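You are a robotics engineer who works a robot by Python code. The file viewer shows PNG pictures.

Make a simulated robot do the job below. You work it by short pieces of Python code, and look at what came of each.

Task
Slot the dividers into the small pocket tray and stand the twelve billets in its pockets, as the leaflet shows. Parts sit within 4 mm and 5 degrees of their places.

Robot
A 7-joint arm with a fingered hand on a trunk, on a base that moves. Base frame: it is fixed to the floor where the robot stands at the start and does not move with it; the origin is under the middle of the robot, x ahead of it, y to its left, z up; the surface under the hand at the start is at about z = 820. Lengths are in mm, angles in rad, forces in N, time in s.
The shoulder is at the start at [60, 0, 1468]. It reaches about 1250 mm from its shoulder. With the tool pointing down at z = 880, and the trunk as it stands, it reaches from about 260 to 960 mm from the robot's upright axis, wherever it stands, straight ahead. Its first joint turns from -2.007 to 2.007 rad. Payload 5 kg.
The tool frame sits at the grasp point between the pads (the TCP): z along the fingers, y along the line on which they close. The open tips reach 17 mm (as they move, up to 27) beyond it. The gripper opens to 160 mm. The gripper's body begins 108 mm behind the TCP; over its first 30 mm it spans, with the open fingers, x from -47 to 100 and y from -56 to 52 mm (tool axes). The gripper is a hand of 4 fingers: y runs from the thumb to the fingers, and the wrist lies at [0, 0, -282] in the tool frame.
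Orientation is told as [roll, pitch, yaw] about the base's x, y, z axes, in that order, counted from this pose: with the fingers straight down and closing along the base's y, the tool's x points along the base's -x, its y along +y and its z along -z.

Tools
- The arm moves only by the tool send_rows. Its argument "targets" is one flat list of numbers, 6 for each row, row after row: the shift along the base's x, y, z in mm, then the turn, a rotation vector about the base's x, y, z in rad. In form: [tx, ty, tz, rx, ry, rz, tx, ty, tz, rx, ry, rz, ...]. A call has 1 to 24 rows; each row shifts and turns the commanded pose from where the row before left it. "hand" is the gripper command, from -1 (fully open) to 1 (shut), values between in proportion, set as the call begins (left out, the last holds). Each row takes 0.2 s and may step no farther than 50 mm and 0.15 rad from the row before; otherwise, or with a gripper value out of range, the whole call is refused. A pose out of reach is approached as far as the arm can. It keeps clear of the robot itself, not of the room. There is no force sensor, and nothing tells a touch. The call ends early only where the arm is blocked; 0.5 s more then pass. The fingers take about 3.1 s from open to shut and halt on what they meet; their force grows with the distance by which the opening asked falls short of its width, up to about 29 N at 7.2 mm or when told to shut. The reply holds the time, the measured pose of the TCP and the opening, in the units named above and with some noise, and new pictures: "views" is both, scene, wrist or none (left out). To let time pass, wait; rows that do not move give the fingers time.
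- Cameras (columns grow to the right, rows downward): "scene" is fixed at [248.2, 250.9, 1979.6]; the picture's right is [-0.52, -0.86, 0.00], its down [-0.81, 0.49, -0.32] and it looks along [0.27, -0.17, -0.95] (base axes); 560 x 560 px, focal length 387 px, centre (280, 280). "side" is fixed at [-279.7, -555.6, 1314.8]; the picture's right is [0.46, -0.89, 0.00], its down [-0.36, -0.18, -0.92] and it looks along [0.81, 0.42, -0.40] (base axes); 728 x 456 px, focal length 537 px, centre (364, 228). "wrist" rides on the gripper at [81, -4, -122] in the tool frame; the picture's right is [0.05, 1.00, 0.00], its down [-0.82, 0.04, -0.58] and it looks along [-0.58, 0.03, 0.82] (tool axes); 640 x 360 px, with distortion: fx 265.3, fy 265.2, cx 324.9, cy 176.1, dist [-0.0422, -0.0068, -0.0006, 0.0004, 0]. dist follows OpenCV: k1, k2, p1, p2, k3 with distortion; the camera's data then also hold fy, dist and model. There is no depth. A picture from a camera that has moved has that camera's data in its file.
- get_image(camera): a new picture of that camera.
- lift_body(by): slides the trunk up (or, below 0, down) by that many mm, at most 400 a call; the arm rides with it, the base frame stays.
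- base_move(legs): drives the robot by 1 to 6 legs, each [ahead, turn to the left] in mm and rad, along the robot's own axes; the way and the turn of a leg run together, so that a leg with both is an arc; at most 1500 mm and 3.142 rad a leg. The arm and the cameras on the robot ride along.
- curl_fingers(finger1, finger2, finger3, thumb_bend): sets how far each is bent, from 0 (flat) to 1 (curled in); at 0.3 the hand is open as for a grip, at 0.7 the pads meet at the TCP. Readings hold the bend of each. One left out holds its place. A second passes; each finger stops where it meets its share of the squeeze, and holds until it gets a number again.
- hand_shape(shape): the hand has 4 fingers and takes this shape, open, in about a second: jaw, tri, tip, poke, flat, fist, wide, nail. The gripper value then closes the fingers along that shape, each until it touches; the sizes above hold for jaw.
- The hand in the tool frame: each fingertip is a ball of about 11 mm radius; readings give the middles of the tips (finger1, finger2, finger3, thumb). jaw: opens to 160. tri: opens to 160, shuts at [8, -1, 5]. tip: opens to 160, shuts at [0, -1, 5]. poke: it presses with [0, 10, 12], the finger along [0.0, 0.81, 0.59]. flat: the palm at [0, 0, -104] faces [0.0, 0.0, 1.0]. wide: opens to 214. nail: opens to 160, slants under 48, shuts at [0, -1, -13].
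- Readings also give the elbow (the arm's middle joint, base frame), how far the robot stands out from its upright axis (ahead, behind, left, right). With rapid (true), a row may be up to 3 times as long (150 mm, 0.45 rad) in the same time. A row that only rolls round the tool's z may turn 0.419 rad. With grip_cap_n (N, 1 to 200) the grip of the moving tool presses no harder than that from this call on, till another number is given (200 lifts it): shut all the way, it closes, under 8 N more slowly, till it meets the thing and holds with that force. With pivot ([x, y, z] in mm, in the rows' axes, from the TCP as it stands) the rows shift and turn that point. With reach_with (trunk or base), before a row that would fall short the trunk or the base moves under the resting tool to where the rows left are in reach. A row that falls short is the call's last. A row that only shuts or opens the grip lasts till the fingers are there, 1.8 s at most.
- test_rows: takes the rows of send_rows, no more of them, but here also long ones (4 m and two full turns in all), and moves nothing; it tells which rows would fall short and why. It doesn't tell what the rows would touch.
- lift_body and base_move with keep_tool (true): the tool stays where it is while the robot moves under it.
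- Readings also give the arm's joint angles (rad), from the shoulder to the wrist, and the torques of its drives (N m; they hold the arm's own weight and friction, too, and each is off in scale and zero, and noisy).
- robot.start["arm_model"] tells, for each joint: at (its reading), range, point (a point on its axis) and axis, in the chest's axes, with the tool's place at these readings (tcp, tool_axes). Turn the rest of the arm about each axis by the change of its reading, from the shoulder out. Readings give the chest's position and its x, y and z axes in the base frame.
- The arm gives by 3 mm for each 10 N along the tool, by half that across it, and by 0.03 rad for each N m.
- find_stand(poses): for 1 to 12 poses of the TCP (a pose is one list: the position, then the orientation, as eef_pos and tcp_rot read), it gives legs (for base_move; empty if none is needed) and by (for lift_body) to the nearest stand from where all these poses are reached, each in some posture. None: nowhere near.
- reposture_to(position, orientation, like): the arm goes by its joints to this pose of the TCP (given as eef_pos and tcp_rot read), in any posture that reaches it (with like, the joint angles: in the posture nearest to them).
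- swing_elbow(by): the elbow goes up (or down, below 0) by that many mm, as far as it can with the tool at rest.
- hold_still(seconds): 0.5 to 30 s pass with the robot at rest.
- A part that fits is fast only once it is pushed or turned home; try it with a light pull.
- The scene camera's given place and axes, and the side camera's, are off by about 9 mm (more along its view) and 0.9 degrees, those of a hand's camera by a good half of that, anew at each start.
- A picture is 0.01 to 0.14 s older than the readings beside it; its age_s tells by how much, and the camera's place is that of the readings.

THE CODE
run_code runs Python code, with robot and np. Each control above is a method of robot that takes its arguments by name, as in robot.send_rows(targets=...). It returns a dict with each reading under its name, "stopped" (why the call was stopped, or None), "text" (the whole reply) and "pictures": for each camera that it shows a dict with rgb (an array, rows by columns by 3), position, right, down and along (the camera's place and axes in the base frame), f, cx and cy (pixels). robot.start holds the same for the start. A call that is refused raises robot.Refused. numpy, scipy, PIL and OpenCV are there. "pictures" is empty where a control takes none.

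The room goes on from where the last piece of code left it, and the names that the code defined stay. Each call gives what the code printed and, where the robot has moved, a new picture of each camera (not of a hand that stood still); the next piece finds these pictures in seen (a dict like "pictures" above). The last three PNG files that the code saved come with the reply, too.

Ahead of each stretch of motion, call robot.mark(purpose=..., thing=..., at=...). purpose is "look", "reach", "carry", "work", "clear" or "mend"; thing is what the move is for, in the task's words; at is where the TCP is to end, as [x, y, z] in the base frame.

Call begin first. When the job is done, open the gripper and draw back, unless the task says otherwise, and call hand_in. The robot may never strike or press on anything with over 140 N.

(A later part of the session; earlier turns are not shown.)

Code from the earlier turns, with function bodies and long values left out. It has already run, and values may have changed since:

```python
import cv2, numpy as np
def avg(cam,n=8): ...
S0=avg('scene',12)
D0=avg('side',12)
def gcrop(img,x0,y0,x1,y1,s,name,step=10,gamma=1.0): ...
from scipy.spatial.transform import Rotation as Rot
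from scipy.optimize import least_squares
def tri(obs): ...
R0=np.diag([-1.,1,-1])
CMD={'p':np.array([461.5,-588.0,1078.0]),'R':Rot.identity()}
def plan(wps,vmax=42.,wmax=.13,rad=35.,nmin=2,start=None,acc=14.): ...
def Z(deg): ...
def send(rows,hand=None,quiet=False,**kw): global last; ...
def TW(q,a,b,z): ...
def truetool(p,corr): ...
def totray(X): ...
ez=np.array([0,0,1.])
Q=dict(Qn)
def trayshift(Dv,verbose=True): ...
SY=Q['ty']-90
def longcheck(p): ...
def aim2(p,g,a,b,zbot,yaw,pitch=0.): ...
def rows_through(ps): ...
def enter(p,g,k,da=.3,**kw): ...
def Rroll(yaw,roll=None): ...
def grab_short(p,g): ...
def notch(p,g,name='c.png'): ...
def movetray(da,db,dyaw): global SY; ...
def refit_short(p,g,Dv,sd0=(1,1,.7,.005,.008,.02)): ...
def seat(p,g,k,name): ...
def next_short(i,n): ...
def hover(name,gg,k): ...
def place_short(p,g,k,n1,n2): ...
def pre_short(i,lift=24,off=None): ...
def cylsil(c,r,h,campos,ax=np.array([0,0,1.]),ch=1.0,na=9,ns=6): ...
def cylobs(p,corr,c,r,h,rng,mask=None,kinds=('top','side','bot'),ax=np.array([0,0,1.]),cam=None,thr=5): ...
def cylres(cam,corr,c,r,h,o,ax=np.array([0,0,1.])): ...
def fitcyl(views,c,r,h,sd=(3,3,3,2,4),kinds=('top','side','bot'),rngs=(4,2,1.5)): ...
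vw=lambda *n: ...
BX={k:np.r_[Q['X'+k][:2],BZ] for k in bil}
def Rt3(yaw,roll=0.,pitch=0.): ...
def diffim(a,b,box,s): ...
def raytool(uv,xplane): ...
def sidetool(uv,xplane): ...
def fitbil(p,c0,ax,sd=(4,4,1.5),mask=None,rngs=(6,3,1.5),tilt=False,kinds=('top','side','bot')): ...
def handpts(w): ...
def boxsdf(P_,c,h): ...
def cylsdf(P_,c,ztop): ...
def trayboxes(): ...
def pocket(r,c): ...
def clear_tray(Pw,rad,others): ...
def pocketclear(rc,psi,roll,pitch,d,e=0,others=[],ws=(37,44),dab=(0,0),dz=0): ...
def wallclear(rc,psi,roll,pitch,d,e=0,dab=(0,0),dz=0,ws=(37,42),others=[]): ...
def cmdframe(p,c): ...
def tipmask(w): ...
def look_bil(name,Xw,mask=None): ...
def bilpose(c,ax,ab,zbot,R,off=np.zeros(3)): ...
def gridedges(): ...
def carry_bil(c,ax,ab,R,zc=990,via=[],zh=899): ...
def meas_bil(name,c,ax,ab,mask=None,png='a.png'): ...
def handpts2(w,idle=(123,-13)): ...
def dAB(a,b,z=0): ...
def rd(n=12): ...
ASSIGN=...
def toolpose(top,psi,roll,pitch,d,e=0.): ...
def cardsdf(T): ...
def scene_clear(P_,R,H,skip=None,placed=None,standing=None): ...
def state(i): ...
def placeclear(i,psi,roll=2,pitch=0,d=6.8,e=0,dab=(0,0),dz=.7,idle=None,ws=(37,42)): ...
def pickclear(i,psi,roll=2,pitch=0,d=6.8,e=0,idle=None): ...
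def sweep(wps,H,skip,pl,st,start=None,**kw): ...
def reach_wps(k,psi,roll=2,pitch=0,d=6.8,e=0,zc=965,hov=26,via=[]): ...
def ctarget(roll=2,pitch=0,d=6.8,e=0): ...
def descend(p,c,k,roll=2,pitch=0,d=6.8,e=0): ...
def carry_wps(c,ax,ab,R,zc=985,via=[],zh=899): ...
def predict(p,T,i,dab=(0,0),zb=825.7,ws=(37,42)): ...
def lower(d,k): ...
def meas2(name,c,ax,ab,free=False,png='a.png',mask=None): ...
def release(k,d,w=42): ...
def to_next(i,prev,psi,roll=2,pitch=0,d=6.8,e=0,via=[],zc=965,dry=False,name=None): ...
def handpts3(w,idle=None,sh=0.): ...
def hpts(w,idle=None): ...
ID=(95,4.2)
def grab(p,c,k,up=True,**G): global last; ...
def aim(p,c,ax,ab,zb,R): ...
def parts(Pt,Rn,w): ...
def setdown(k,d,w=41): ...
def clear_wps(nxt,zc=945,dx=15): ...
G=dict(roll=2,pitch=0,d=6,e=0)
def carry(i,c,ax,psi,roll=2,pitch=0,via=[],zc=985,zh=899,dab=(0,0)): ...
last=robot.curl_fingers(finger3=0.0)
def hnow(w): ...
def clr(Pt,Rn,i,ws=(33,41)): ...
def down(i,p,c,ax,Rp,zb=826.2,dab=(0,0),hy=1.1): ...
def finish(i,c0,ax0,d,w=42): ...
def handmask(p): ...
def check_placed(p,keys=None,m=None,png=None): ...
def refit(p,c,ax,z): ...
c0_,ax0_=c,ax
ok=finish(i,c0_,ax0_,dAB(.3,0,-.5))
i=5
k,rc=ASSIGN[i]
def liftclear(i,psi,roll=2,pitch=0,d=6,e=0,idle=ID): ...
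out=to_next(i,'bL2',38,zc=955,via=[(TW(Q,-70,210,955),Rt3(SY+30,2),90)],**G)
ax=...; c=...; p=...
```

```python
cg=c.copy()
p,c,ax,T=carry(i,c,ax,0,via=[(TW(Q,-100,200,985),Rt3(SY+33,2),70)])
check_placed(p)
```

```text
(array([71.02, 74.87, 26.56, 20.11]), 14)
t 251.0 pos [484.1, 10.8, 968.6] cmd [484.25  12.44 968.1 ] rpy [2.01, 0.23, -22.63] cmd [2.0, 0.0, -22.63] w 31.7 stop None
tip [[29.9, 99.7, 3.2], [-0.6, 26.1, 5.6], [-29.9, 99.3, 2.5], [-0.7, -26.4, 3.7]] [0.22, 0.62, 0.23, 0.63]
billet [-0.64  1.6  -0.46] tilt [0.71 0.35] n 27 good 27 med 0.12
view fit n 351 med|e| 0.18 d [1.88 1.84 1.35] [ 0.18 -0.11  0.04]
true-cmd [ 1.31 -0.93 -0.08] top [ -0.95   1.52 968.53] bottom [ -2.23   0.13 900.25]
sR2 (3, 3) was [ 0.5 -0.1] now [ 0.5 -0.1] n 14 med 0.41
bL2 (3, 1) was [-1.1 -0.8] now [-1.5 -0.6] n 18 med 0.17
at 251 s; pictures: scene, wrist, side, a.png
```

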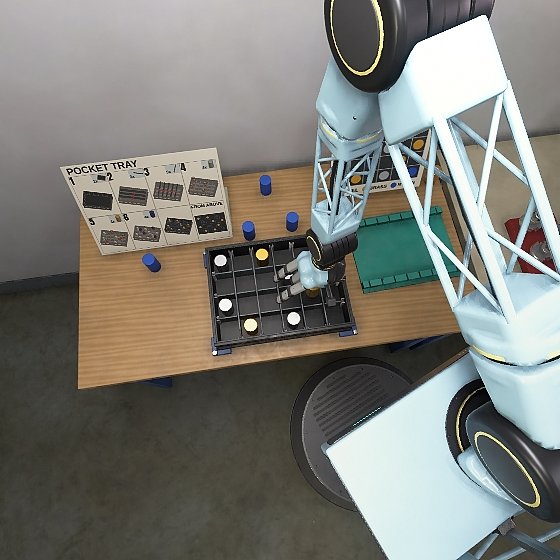

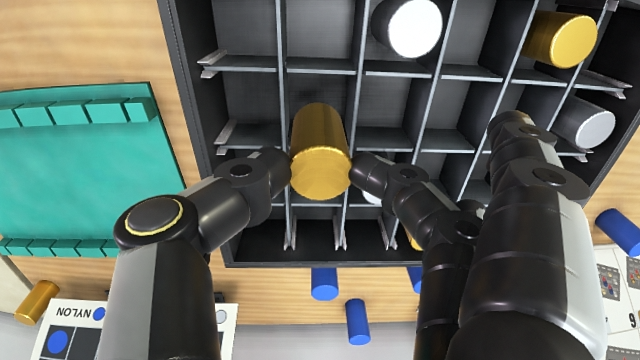

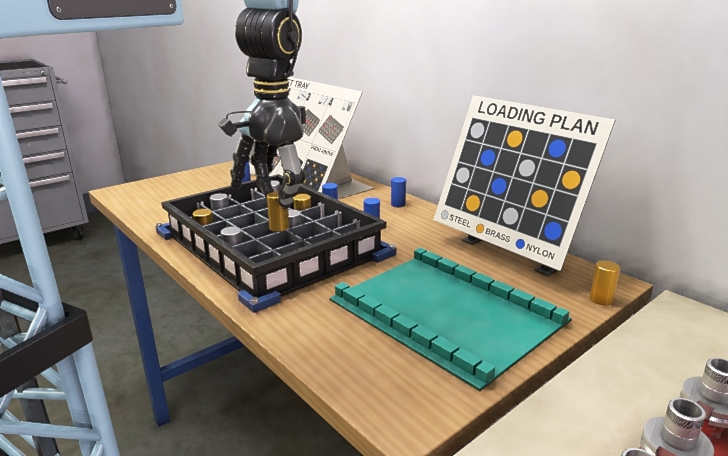

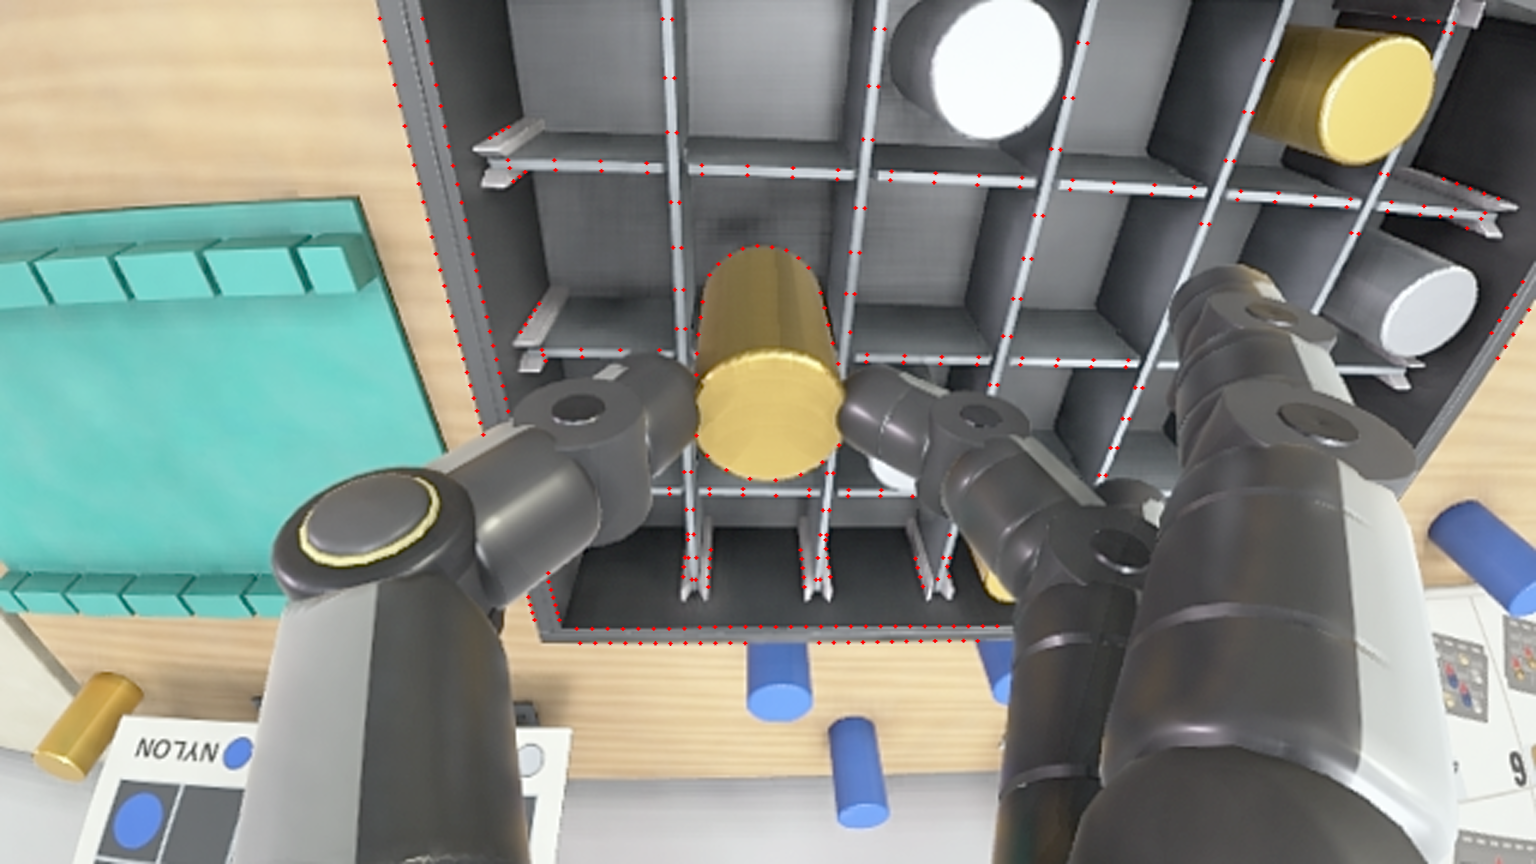

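```python
def level(p,ax,f=.7,dpsi=0):
    Pt,Rt=truetool(p,p['corr']); u=Rt@ax; v=np.cross(u,ez); return Z(dpsi)*Rot.from_rotvec(v*f)*CMD['R']
def place(i,p,c,ax,Rp,zb=826.3,dab=(0,0),w=42,hy=1.0):
    c0,ax0=c,ax; p,c,ax,T=down(i,p,c,ax,Rp,zb=zb,dab=dab,hy=hy)
    m=T[0][:2]*.35+T[1][:2]*.65-dab; dz=min(0,zb-.6-T[1][2]); print('off',m,'dz',dz)
    if np.linalg.norm(m)>3.5 or dz<-3: print('NOT RELEASED'); return False
    if np.linalg.norm(m)>1.3 or dz<-1.3:
        send([np.r_[dAB(-.8*m[0],-.8*m[1],dz),0,0,0]],quiet=True); return finish(i,c0,ax0,[0,0,0],w)
    return finish(i,c0,ax0,dAB(0,0,dz),w)
ok=place(i,p,c,ax,level(p,ax)); print(ok)
```

```text
clear [[39.9, 0.4, 21.3, 233.7], [36.4, 1.7, 21.3, 233.7]]
t 253.2 pos [485.0, 14.1, 892.8] cmd [483.6   14.05 893.14] rpy [2.69, -0.63, -22.57] cmd [2.75, -0.82, -22.63] w 31.6 stop None
billet [-0.43  1.7  -0.59] tilt [-0.  0.] n 17 good 15 med 0.17
view fit n 243 med|e| 0.25 d [2.81 2.26 1.34] [ 0.14 -0.38 -0.08]
true-cmd [ 2.43 -0.2  -0.31] top [  1.47   0.83 893.5 ] bottom [  0.87   0.64 825.2 ]
clear now [[40.3, -0.7, 21.5, 232.2], [36.7, 0.5, 21.5, 232.2]]
off [1.08 0.7 ] dz 0
t 254.8 pos [484.0, 14.0, 892.1] cmd [483.6   14.05 893.14] rpy [2.69, -0.63, -22.57] cmd [2.75, -0.82, -22.63] w 44.4 stop None
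tip [[29.7, 102.9, 1.7], [0.2, 31.5, 6.1], [-29.8, 101.3, 2.1], [-0.4, -37.0, 3.8]] [0.21, 0.6, 0.21, 0.58]
billet [-0.43  2.41 -1.77] tilt [0. 0.] n 19 good 19 med 0.08
view fit n 238 med|e| 0.2 d [1.41 1.11 1.3 ] [ 0.17 -0.39 -0.07]
on floor [  1.47   0.95 893.33]
true-cmd [ 1.85 -0.72 -1.04] top [  1.43   0.49 893.98] bottom [  1.     0.3  825.68]
True
at 255 s; pictures: scene, wrist, side, a.png, b.png
```

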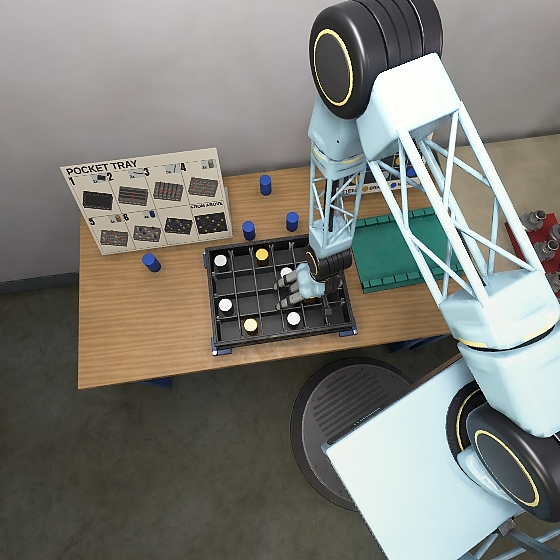

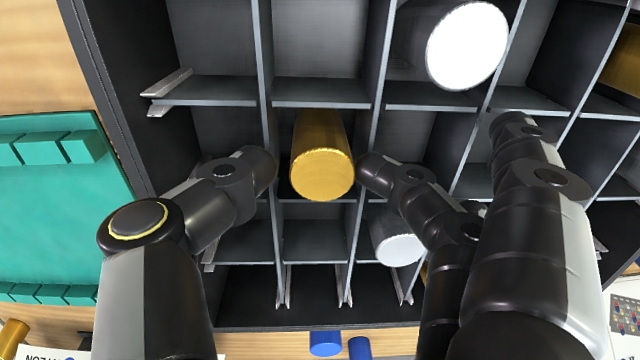

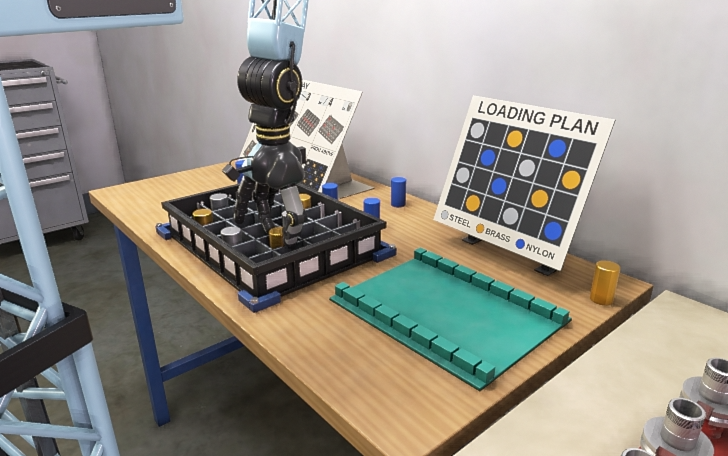

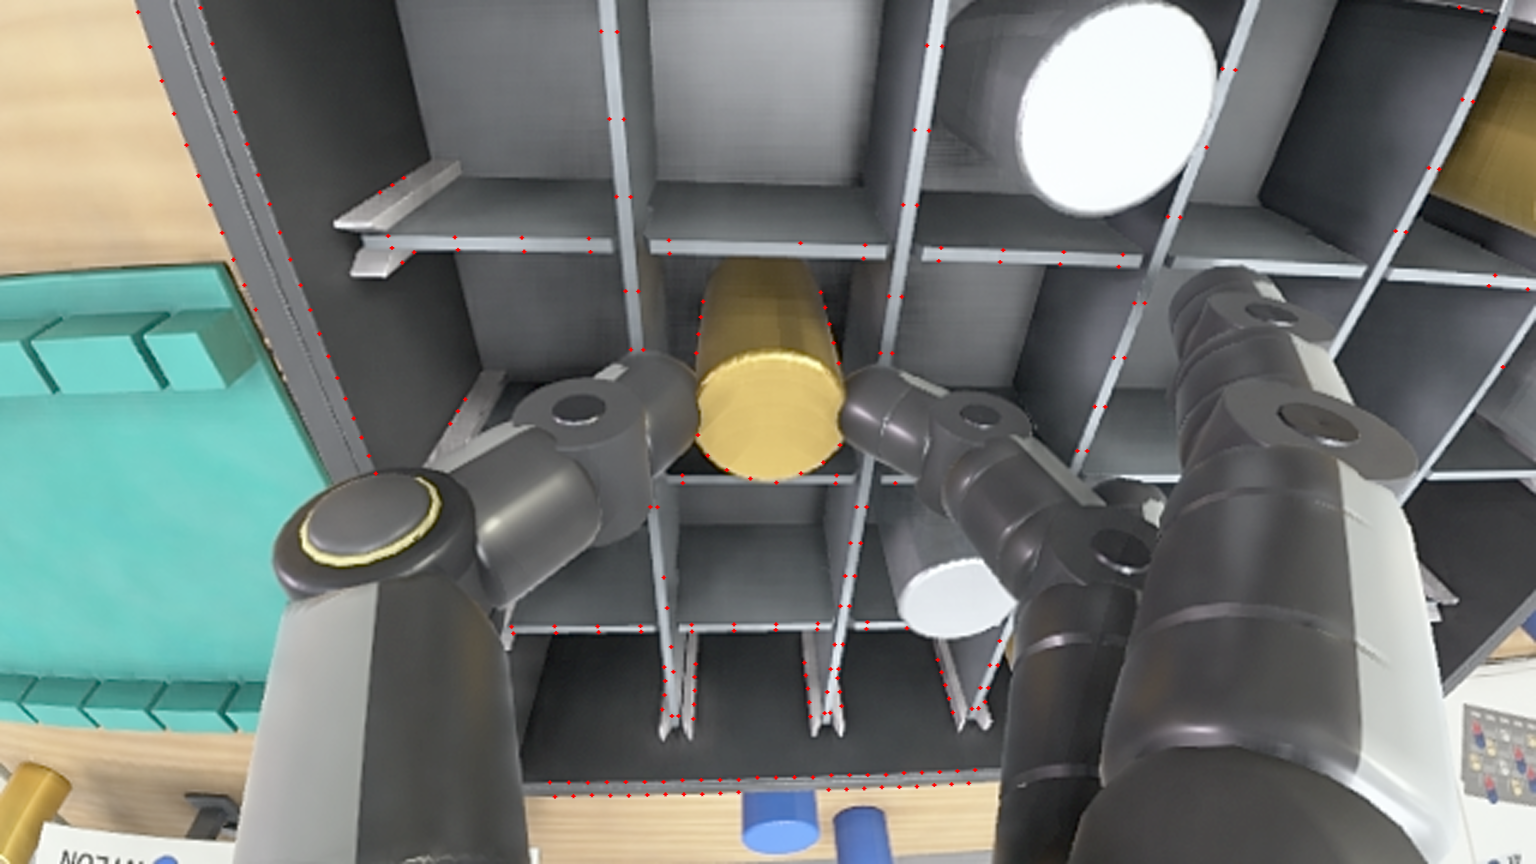

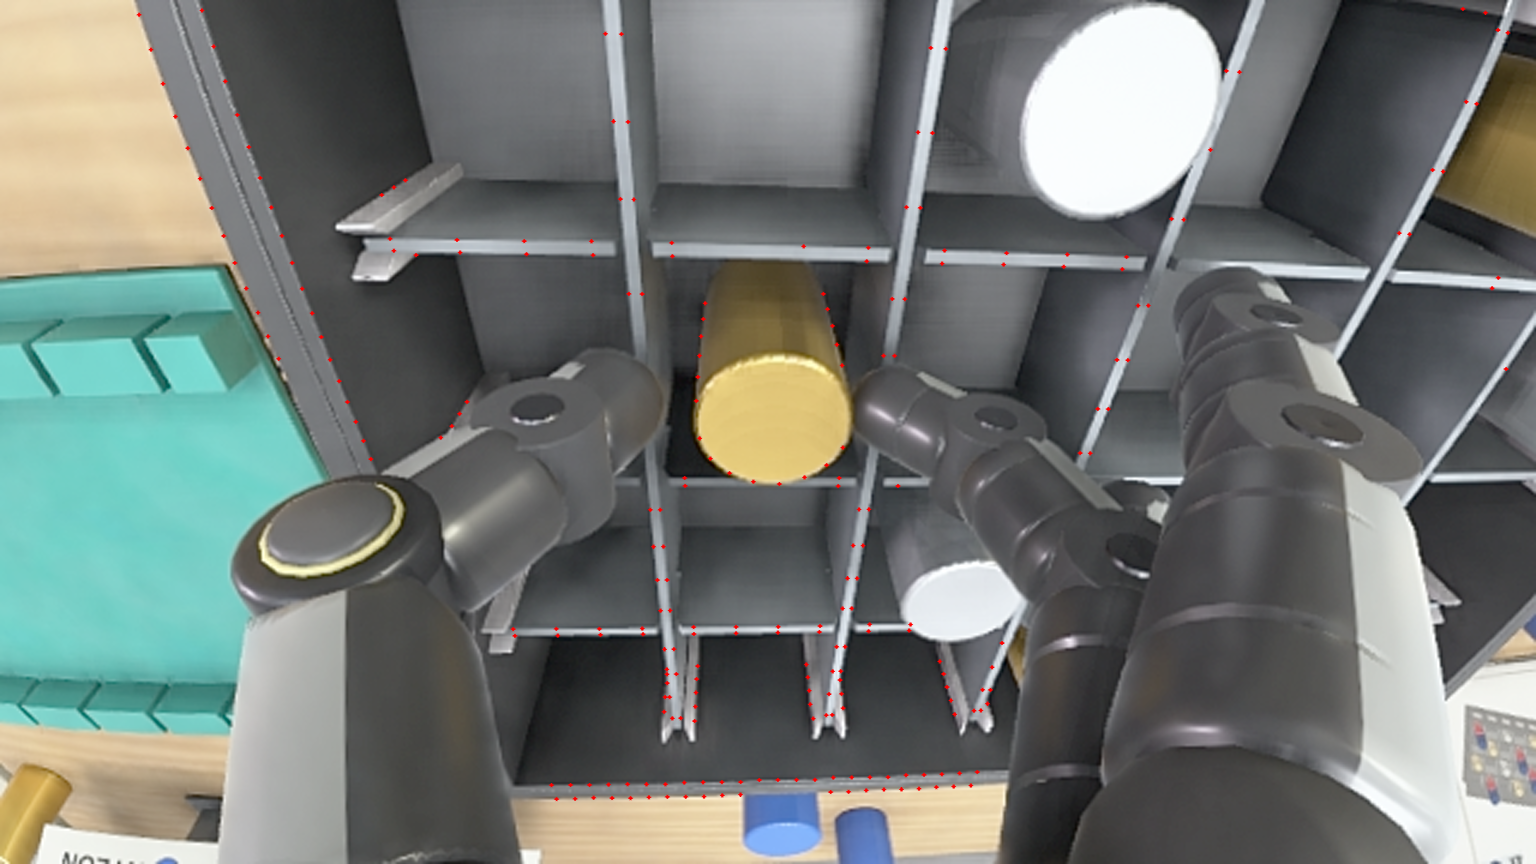

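```python
i=6;k,rc=ASSIGN[i]; ab=pocket(*rc)
print('plan card right corners',totray(tri([(S0,[[440,105]],Q['cS']),(D0,[[615.5,119]],Q['cD'])])).round(0),totray(tri([(S0,[[424,185]],Q['cS']),(D0,[[562.5,270]],Q['cD'])])).round(0))
for pitch in(-8,-12,-16):
    print('pitch',pitch)
    print('  pick',[(psi,)+tuple(int(v) for v in liftclear(i,psi,2,pitch)[2:]) for psi in range(60,140,10)])
    print('  place',[(psi,placeclear(i,psi,2,pitch,6,0,ws=(33,42)).round(1).tolist()[:3],placeclear(i,psi,2,pitch,6,0,ws=(33,42),idle=(113,-5)).round(1).tolist()[:3]) for psi in (72,76,80,84,104,108,112)])
Sn=avg('scene',6); gcrop(Sn['rgb'],380,90,560,300,5,'a.png')
```

```text
plan card right corners [[-508.  378. 1118.]] [[-519.  271.  877.]]
pitch -8
  pick [(60, 99, 19), (70, 99, 20), (80, 99, 17), (90, 99, 15), (100, 99, 16), (110, 99, 18), (120, 99, 13), (130, 99, 8)]
  place [(72, [3.1, -0.8, 17.9], [3.1, -0.8, 5.6]), (76, [5.9, 0.2, 21.4], [5.9, 0.2, 9.2]), (80, [9.0, -0.0, 25.6], [8.6, -0.0, 13.8]), (84, [4.3, -0.1, 30.6], [0.9, -0.1, 19.2]), (104, [6.7, -0.3, 49.3], [4.3, -0.3, 48.4]), (108, [3.9, -0.2, 52.4], [3.9, -0.2, 52.4]), (112, [2.1, -0.3, 54.9], [2.1, -0.3, 54.9])]
pitch -12
  pick [(60, 99, 21), (70, 99, 31), (80, 99, 28), (90, 99, 26), (100, 99, 25), (110, 99, 25), (120, 99, 21), (130, 99, 16)]
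  place [(72, [2.1, -0.5, 19.6], [2.1, -0.5, 7.4]), (76, [5.0, 0.2, 23.1], [5.0, 0.2, 10.9]), (80, [8.2, 0.1, 27.4], [7.1, 0.1, 15.5]), (84, [1.9, -0.1, 32.4], [-0.4, -0.1, 20.7]), (104, [5.7, -0.0, 50.2], [4.7, -0.0, 50.2]), (108, [2.8, -0.2, 52.8], [2.8, -0.2, 52.8]), (112, [1.2, -0.2, 54.9], [1.2, -0.2, 54.9])]
pitch -16
  pick [(60, 99, 22), (70, 99, 33), (80, 99, 40), (90, 99, 37), (100, 99, 35), (110, 99, 34), (120, 99, 29), (130, 99, 21)]
  place [(72, [1.3, -0.2, 21.4], [1.3, -0.2, 9.2]), (76, [4.3, 0.3, 24.9], [4.3, 0.3, 12.7]), (80, [6.9, 0.2, 29.3], [5.2, 0.2, 17.2]), (84, [-0.3, -0.2, 34.2], [-1.8, -0.2, 22.4]), (104, [4.8, 0.2, 50.7], [4.8, 0.2, 50.7]), (108, [1.8, 0.1, 52.8], [1.8, 0.1, 52.8]), (112, [0.1, -0.3, 54.9], [0.1, -0.3, 54.9])]
at 255 s; pictures: a.png
```

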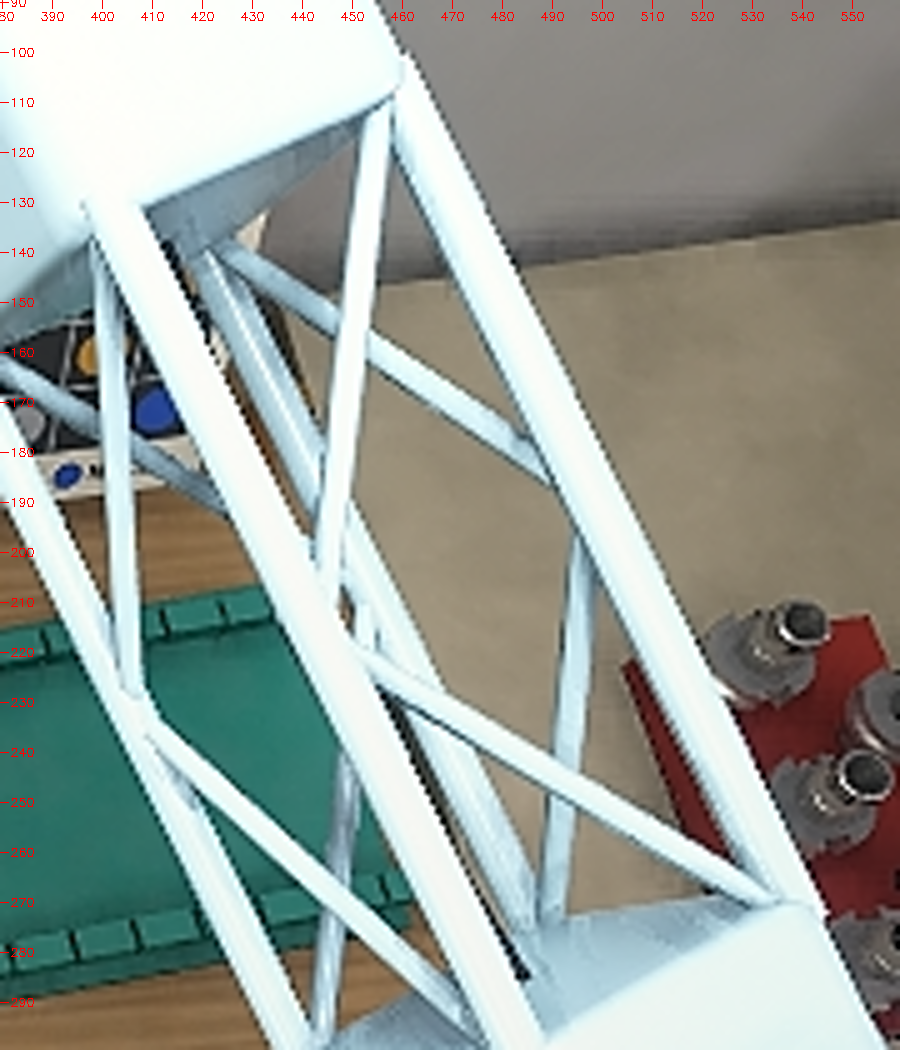

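```python
am=robot.start['arm_model']; print(am if not isinstance(am,dict) else {k_:v for k_,v in am.items()})
G=dict(roll=2,pitch=-13,d=6,e=0); via=[(TW(Q,-585,140,960),Rt3(SY+76,2,-13),110)]
to_next(i,'bB',79,zc=955,via=via,dry=True,**G)
w1=clear_wps(BX[k]); w2,Ph=reach_wps(k,79,via=via,zc=955,**G); rows=plan(w1+w2); print(len(rows)); print(robot.test_rows(targets=[float(v) for v in rows[:24].ravel()])['text']); print(last['joint angles'])
```

```text
{'at': [1.2884, 1.00269, 0.45291, 1.63572, -0.64717, 0.65781, -2.0642], 'range': [[-1.95477, 1.95477], [-0.31416, 2.70526], [-2.56563, 2.56563], [0.03491, 2.56563], [-2.86234, 2.86234], [-2.00713, 2.00713], [-3.00197, 3.00197]], 'point': [[59.9, 0.3, -99.9], [59.9, 0.3, 0.1], [95.1, -120.9, 80.7], [201.2, -418.5, 236.0], [292.3, -497.1, 140.4], [461.1, -587.9, -107.5], [461.1, -587.9, -177.5]], 'axis': [[0.0, -0.0002, -1.0], [0.9604, 0.2787, 0.0], [0.2349, -0.8094, 0.5382], [0.798, 0.4768, 0.3687], [0.5387, -0.2896, -0.7912], [0.4736, 0.8808, 0.0], [0.0002, -0.0001, -1.0]], 'slides': [False, False, False, False, False, False, False], 'tcp': [461.1, -587.9, -389.2], 'tool_axes': [[-1.0, -0.0001, -0.0002], [-0.0001, 1.0, -0.0001], [0.0002, -0.0001, -1.0]]}
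pick [318.8 350.4  99.   31.9] [318.8 350.4  99.   31.9] sweep (array([30.84, 47.86, 14.99, 34.86]), 19) every row is in reach
fingertips at the last pose, as now bent (base frame): [[525.0, -532.0, 908.0], [601.0, -546.0, 909.0], [558.0, -484.0, 922.0], [658.0, -583.0, 908.0]]
NOT MOVED
21
every row is in reach
fingertips at the last pose, as now bent (base frame): [[525.0, -532.0, 908.0], [601.0, -545.0, 909.0], [559.0, -484.0, 922.0], [658.0, -583.0, 908.0]]
[0.072, 1.152, 0.072, 2.211, 0.098, -0.25, -1.314]
at 255 s; pictures: scene, wrist, side
```

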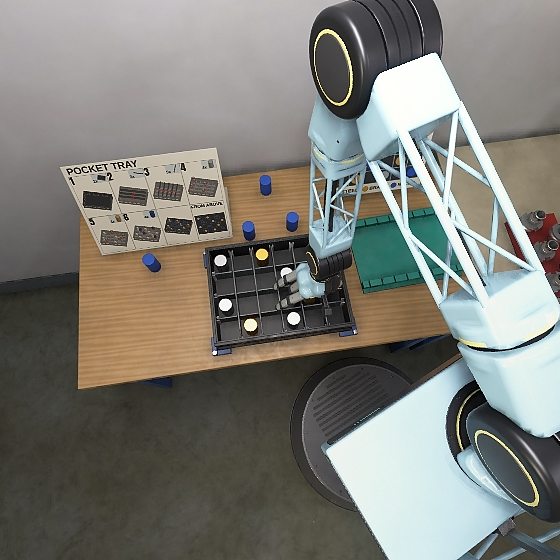

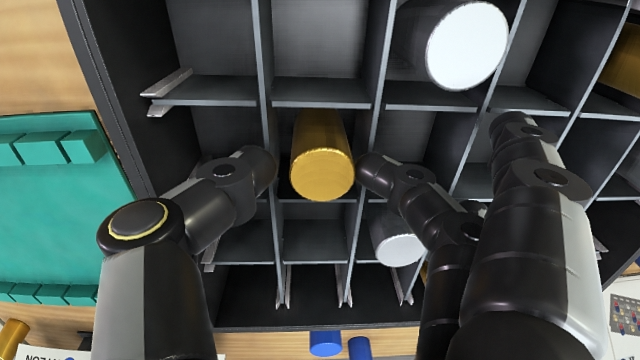

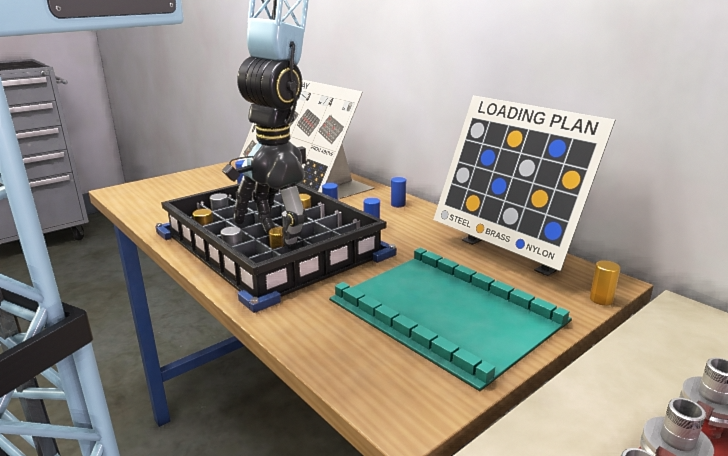

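```python
AT=np.array(am['at']); PT=np.array(am['point']); AXS=np.array(am['axis']); RG=np.array(am['range']); CH=np.array(last['chest position'])
def fk(q):
    R=np.eye(3); t=np.zeros(3); pts=[]
    for j in range(7):
        pts.append(R@PT[j]+t); Rj=Rot.from_rotvec(AXS[j]/np.linalg.norm(AXS[j])*(q[j]-AT[j])).as_matrix()
        t=t+R@(PT[j]-Rj@PT[j]); R=R@Rj
    return R@np.array(am['tcp'])+t+CH,R@np.array(am['tool_axes']).T,np.array(pts)+CH
P_,M_,pts=fk(last['joint angles']); print(P_,last['eef_pos'],pts[3],last['elbow'])
def ik(P,M,q0,q3):
    def f(q):
        a,b,_=fk(q); return np.r_[(a-P)/100,Rot.from_matrix(b@M.T).as_rotvec(),q[2]-q3]
    s=least_squares(f,q0); return s.x,np.linalg.norm(s.fun)
for psi in(65,79):
    P_,R=toolpose(BX[k],psi,2,-13,6,0); M=R.as_matrix()@R0; print(psi)
    for q3 in(-1.2,-.8,-.4,0,.4,.8,1.2,1.6):
        q,e=ik(P_,M,[.75+q3*.4,1.4,q3,1.3,-q3,.6,-3.],q3); pts=fk(q)[2]; print('  ',q.round(2),round(e,3),'elbow',totray(pts[3]).round(0),'wrist',totray(pts[5]).round(0))
```

```text
[484.57  12.95 893.11] [484.0, 14.0, 892.1] [ 533.35  -30.84 1632.61] [530.5, -29.9, 1634.4]
65
   [ 0.34  1.78 -1.2   1.1   1.76  1.32 -3.85] 0.0 elbow [[-282.   66. 1352.]] wrist [[-634.  299. 1162.]]
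   [ 0.47  1.58 -0.8   1.1   1.35  1.06 -3.85] 0.0 elbow [[-337.   74. 1436.]] wrist [[-634.  299. 1162.]]
   [ 0.65  1.45 -0.4   1.1   0.9   0.84 -3.72] 0.0 elbow [[-413.   59. 1490.]] wrist [[-634.  299. 1162.]]
   [ 0.86  1.41 -0.    1.1   0.35  0.71 -3.45] 0.0 elbow [[-495.   25. 1508.]] wrist [[-634.  299. 1162.]]
   [ 1.07  1.45  0.4   1.1  -0.28  0.7  -3.1 ] 0.0 elbow [[-571.  -21. 1490.]] wrist [[-634.  299. 1162.]]
   [ 1.26  1.58  0.8   1.1  -0.87  0.83 -2.8 ] 0.0 elbow [[-630.  -74. 1436.]] wrist [[-634.  299. 1162.]]
   [ 1.39  1.78  1.2   1.1  -1.36  1.06 -2.66] 0.0 elbow [[-655. -123. 1352.]] wrist [[-634.  299. 1162.]]
   [ 1.43  2.01  1.6   1.1  -1.76  1.32 -2.66] 0.0 elbow [[-637. -154. 1257.]] wrist [[-634.  299. 1162.]]
79
   [ 0.36  1.78 -1.2   1.03  1.69  1.34 -4.03] 0.0 elbow [[-296.   65. 1351.]] wrist [[-637.  315. 1162.]]
   [ 0.48  1.59 -0.8   1.03  1.28  1.11 -4.01] 0.0 elbow [[-346.   73. 1428.]] wrist [[-637.  315. 1162.]]
   [ 0.66  1.47 -0.4   1.03  0.83  0.91 -3.88] 0.0 elbow [[-417.   58. 1478.]] wrist [[-637.  315. 1162.]]
   [ 0.86  1.43  0.    1.03  0.3   0.79 -3.64] 0.0 elbow [[-493.   27. 1495.]] wrist [[-637.  315. 1162.]]
   [ 1.06  1.47  0.4   1.03 -0.29  0.79 -3.33] 0.0 elbow [[-564.  -15. 1478.]] wrist [[-637.  315. 1162.]]
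   [ 1.23  1.59  0.8   1.03 -0.84  0.91 -3.08] 0.0 elbow [[-619.  -63. 1428.]] wrist [[-637.  315. 1162.]]
   [ 1.35  1.78  1.2   1.03 -1.31  1.12 -2.94] 0.0 elbow [[-643. -108. 1351.]] wrist [[-637.  315. 1162.]]
   [ 1.39  2.    1.6   1.03 -1.72  1.36 -2.93] 0.0 elbow [[-628. -136. 1265.]] wrist [[-637.  315. 1162.]]
at 255 s; pictures: none, as the robot has not moved
```

```python
via=[(TW(Q,-585,150,960),Rt3(SY+62,2,-13),110)]
out=to_next(i,'bB',65,zc=955,via=via,**G); print(last['joint angles'],'elbow',totray(last['elbow']).round(0))
if out and np.linalg.norm((out[1]-ctarget(**G)[0]-[26*np.sin(np.radians(13)),0,25])[:2])<6: p,c,ax=grab(*out,k,**G)
```

```text
pick [295.8 331.8  99.   33.6] [295.8 331.8  99.   28.3] sweep (array([30.91, 47.92, 14.99, 36.47]), 19) every row is in reach
fingertips at the last pose, as now bent (base frame): [[535.0, -508.0, 908.0], [606.0, -540.0, 909.0], [579.0, -470.0, 922.0], [652.0, -590.0, 908.0]]
t 260.9 pos [624.8, -563.9, 912.4] cmd [ 625.93 -563.1   914.05] rpy [2.12, -12.83, 42.34] cmd [2.0, -13.0, 42.37] w 48.8 stop None
[[30.1, 123.2, -13.0], [0.4, 34.9, 7.2], [-30.1, 124.9, -13.7], [0.2, -36.9, 3.7]] [0.02, 0.58, 0.01, 0.58]
model [ 3.27  0.16 23.87]
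billet [ 4.23 -0.69 23.18] tilt [0. 0.] n 28 good 27 med 0.1
27 1.4516525280667978
[1.253, 1.517, 0.766, 1.141, -0.812, 0.827, -2.81] elbow [[-629.  -73. 1465.]]
t 262.2 pos [625.3, -563.8, 888.3] cmd [ 626.35 -563.6   889.35] rpy [2.12, -12.83, 42.34] cmd [2.0, -13.0, 42.37] w 48.8 stop None
billet [-1.35  1.14 -0.6 ] tilt [ 0. -0.] n 27 good 25 med 0.18
target [-1.35  0.8  -0.84]
t 264.4 pos [625.1, -563.6, 888.1] cmd [ 626.35 -563.6   889.35] rpy [2.12, -12.83, 42.23] cmd [2.0, -13.0, 42.37] w 32.2 stop None
[0.02, 0.62, 0.03, 0.62] [[30.3, 123.8, -14.2], [0.2, 26.2, 5.8], [-30.0, 124.1, -14.0], [-0.4, -26.6, 3.4]]
billet [-1.56  0.93 -0.25] tilt [0.86 0.07] n 26 good 25 med 0.18
at 266 s; pictures: scene, wrist, side, a.png
```

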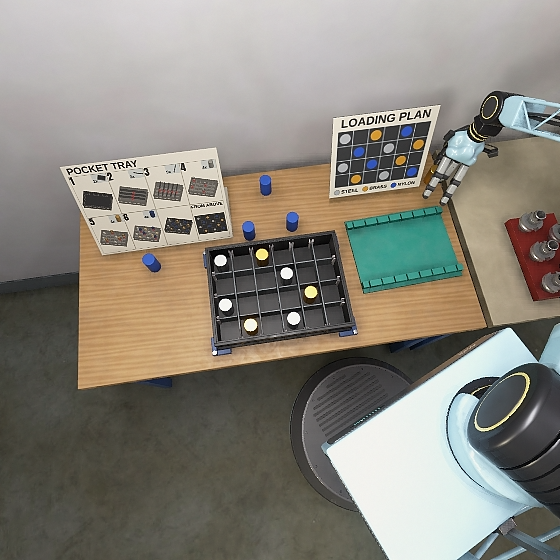

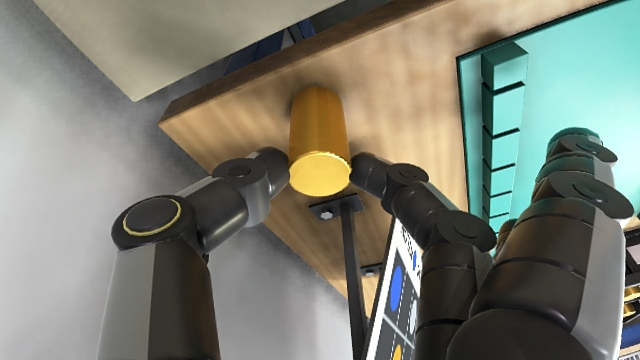

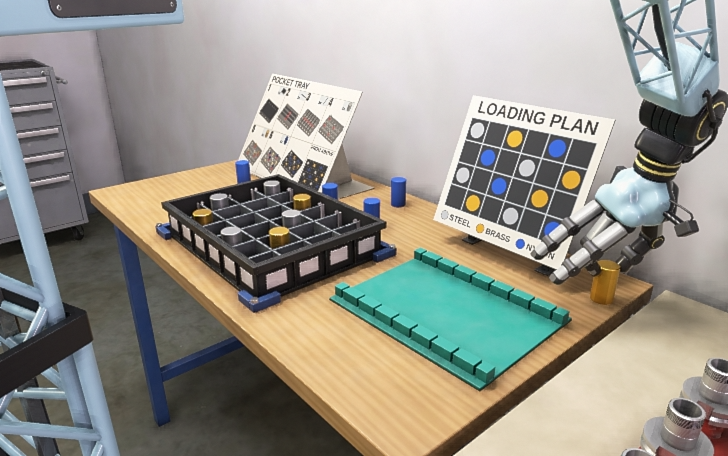

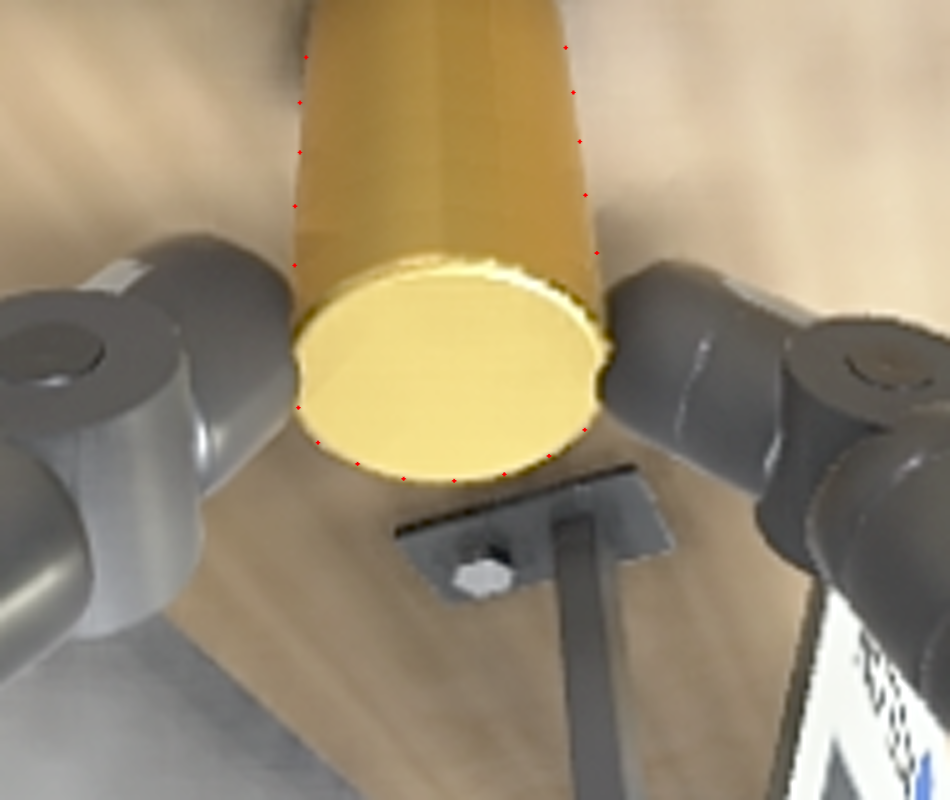

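```python
p,c,ax,T=carry(i,c,ax,80,2,-13,via=[(TW(Q,-578,150,985),Rt3(SY+65,2,-13),85)]); print(last['joint angles'])
check_placed(p)
```

```text
(array([57.71, 71.69, 75.74, 34.57]), 19)
t 271.8 pos [522.5, -70.2, 969.6] cmd [523.12 -72.1  968.17] rpy [2.06, -13.01, 57.3] cmd [2.0, -13.0, 57.37] w 140.3 stop None
fingers [[30.3, 123.8, -14.2], [0.2, 26.2, 5.8], [-30.3, 124.5, -14.9], [-0.4, -26.6, 3.4]] [0.02, 0.62, 0.03, 0.62]
billet [-0.76  0.62 -0.87] tilt [-0.13 -0.11] n 26 good 26 med 0.16
view fit n 420 med|e| 0.23 d [-3.02  0.56  1.7 ] [0.14 0.28 0.11]
true-cmd [ 1.19  2.45 -0.88] top [  0.62  -1.37 968.34] bottom [  0.49  -0.95 900.04]
[0.379, 0.995, 0.094, 2.213, -1.059, -0.171, -1.85]
sR2 (3, 3) was [ 0.5 -0.1] now [0.2 0.2] n 15 med 0.17
sL (2, 0) was [-0.2 -0.3] now [ 0.5 -0.3] n 20 med 0.09
sB (0, 0) was [ 0.5 -0.6] now [ 0.2 -0.4] n 21 med 0.07
bL1 (0, 2) was [1.2 1. ] now [-0.8  1. ] n 21 med 0.18
bB (2, 4) was [1.4 0.5] now [1.6 1.6] n 11 med 0.25
at 272 s; pictures: scene, wrist, side, a.png
```

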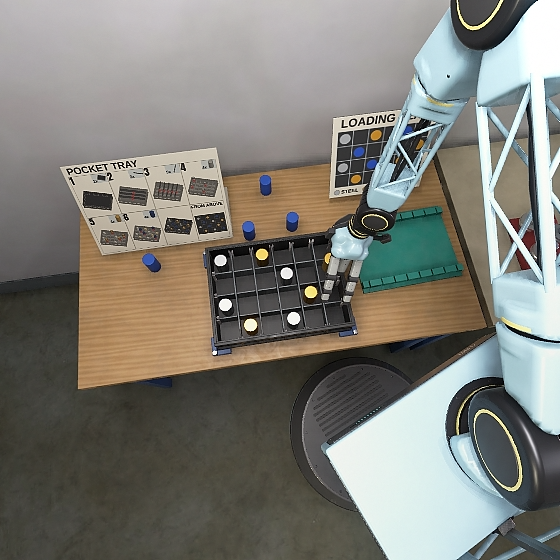

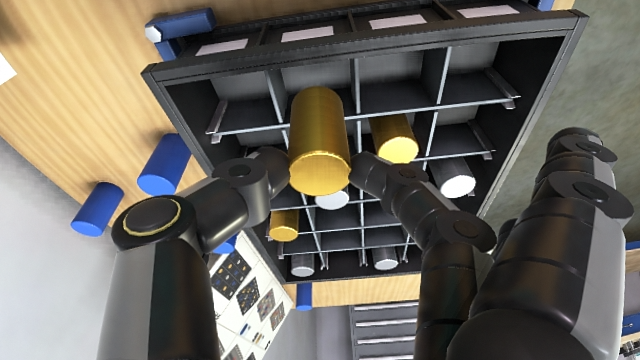

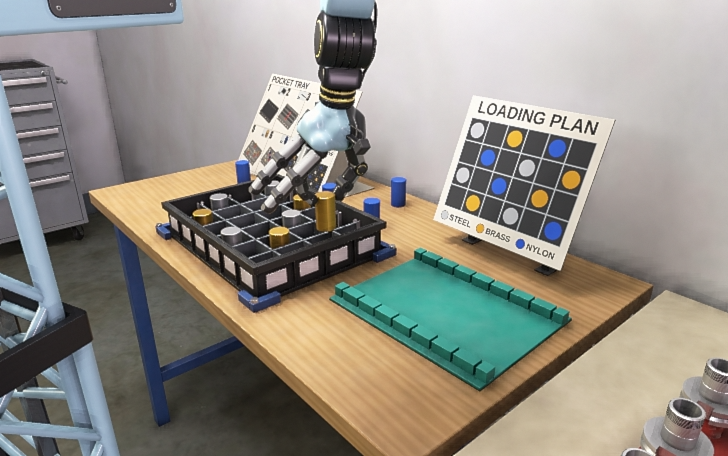

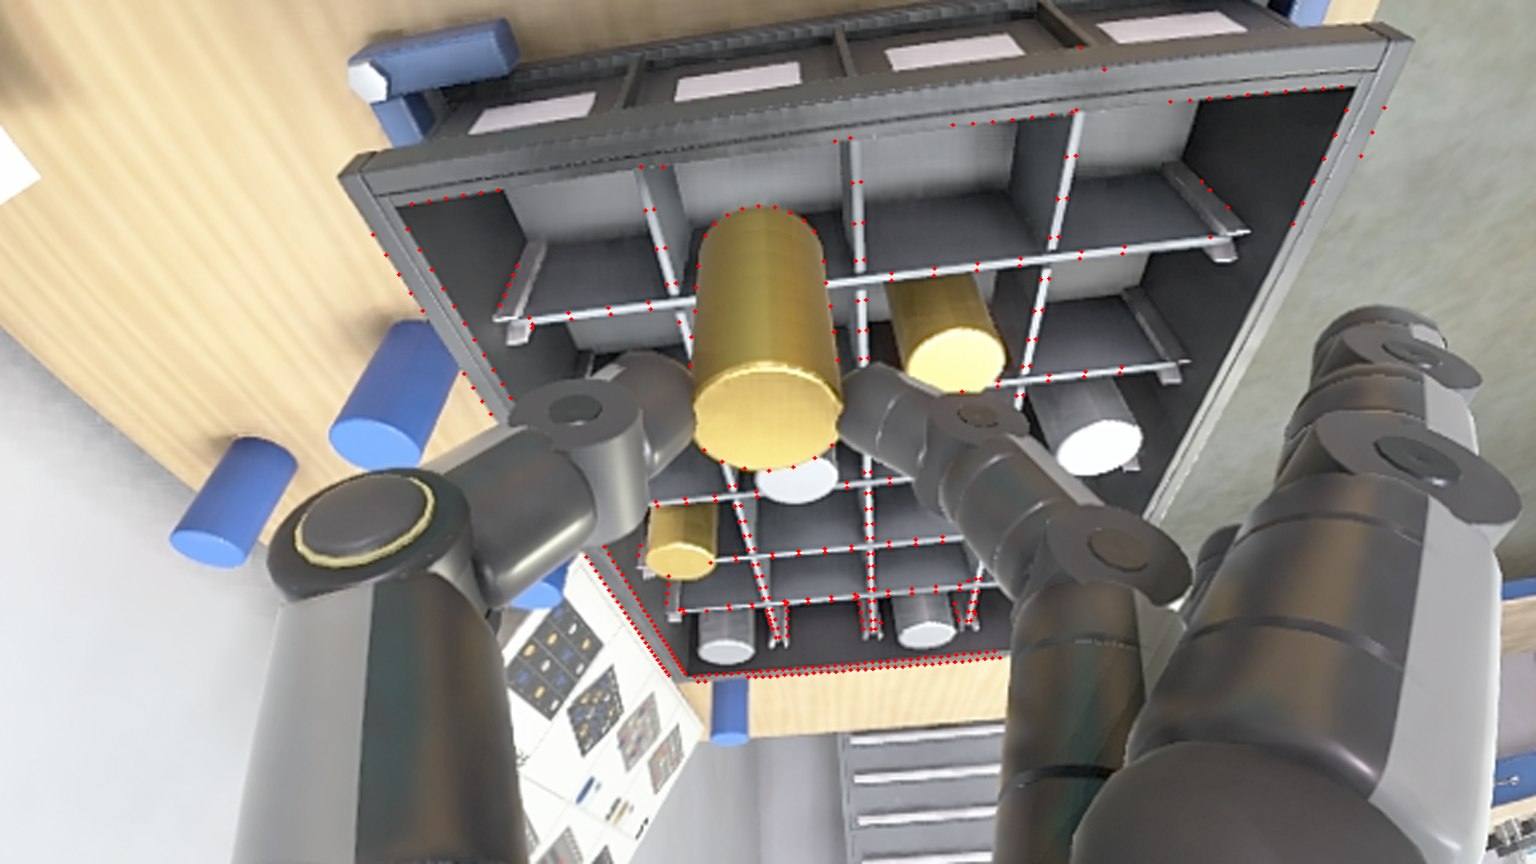

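```python
ok=place(i,p,c,ax,level(p,ax),zb=826.5,dab=(-.4,0),hy=.8); print(ok)
```

```text
clear [[9.0, 0.7, 29.1, 182.3], [8.3, 0.3, 29.1, 179.0]]
t 273.6 pos [523.5, -74.5, 892.7] cmd [523.92 -73.5  893.83] rpy [2.23, -13.12, 57.41] cmd [2.26, -13.03, 57.31] w 140.3 stop None
billet [-0.63  0.6  -0.89] tilt [-0.  0.] n 9 good 9 med 0.1
view fit n 365 med|e| 0.2 d [-0.79 -0.56  0.95] [-0.01  0.12  0.13]
true-cmd [ 0.67  0.3  -1.4 ] top [ -2.68   0.24 893.46] bottom [ -2.75   0.68 825.16]
clear now [[6.7, -0.5, 28.5, 181.5], [6.0, 0.3, 28.5, 178.1]]
off [-2.32  0.53] dz 0
t 276.1 pos [525.3, -72.0, 894.0] cmd [524.24 -71.62 893.83] rpy [2.12, -13.01, 57.3] cmd [2.26, -13.03, 57.31] w 42.0 stop None
tip [[30.3, 123.8, -14.2], [-0.2, 31.6, 6.3], [-30.3, 124.5, -14.9], [-0.4, -32.9, 2.9]] [0.02, 0.6, 0.03, 0.6]
billet [-0.13  0.34  0.29] tilt [-0.  0.] n 12 good 11 med 0.11
view fit n 368 med|e| 0.26 d [-0.32  0.48  1.92] [ 0.05  0.1  -0.04]
on floor [ -1.25   0.27 893.33]
true-cmd [ 1.11  0.48 -0.72] top [ -0.74   0.33 892.87] bottom [ -0.79   0.28 824.57]
True
at 276 s; pictures: scene, wrist, side, a.png, b.png
```

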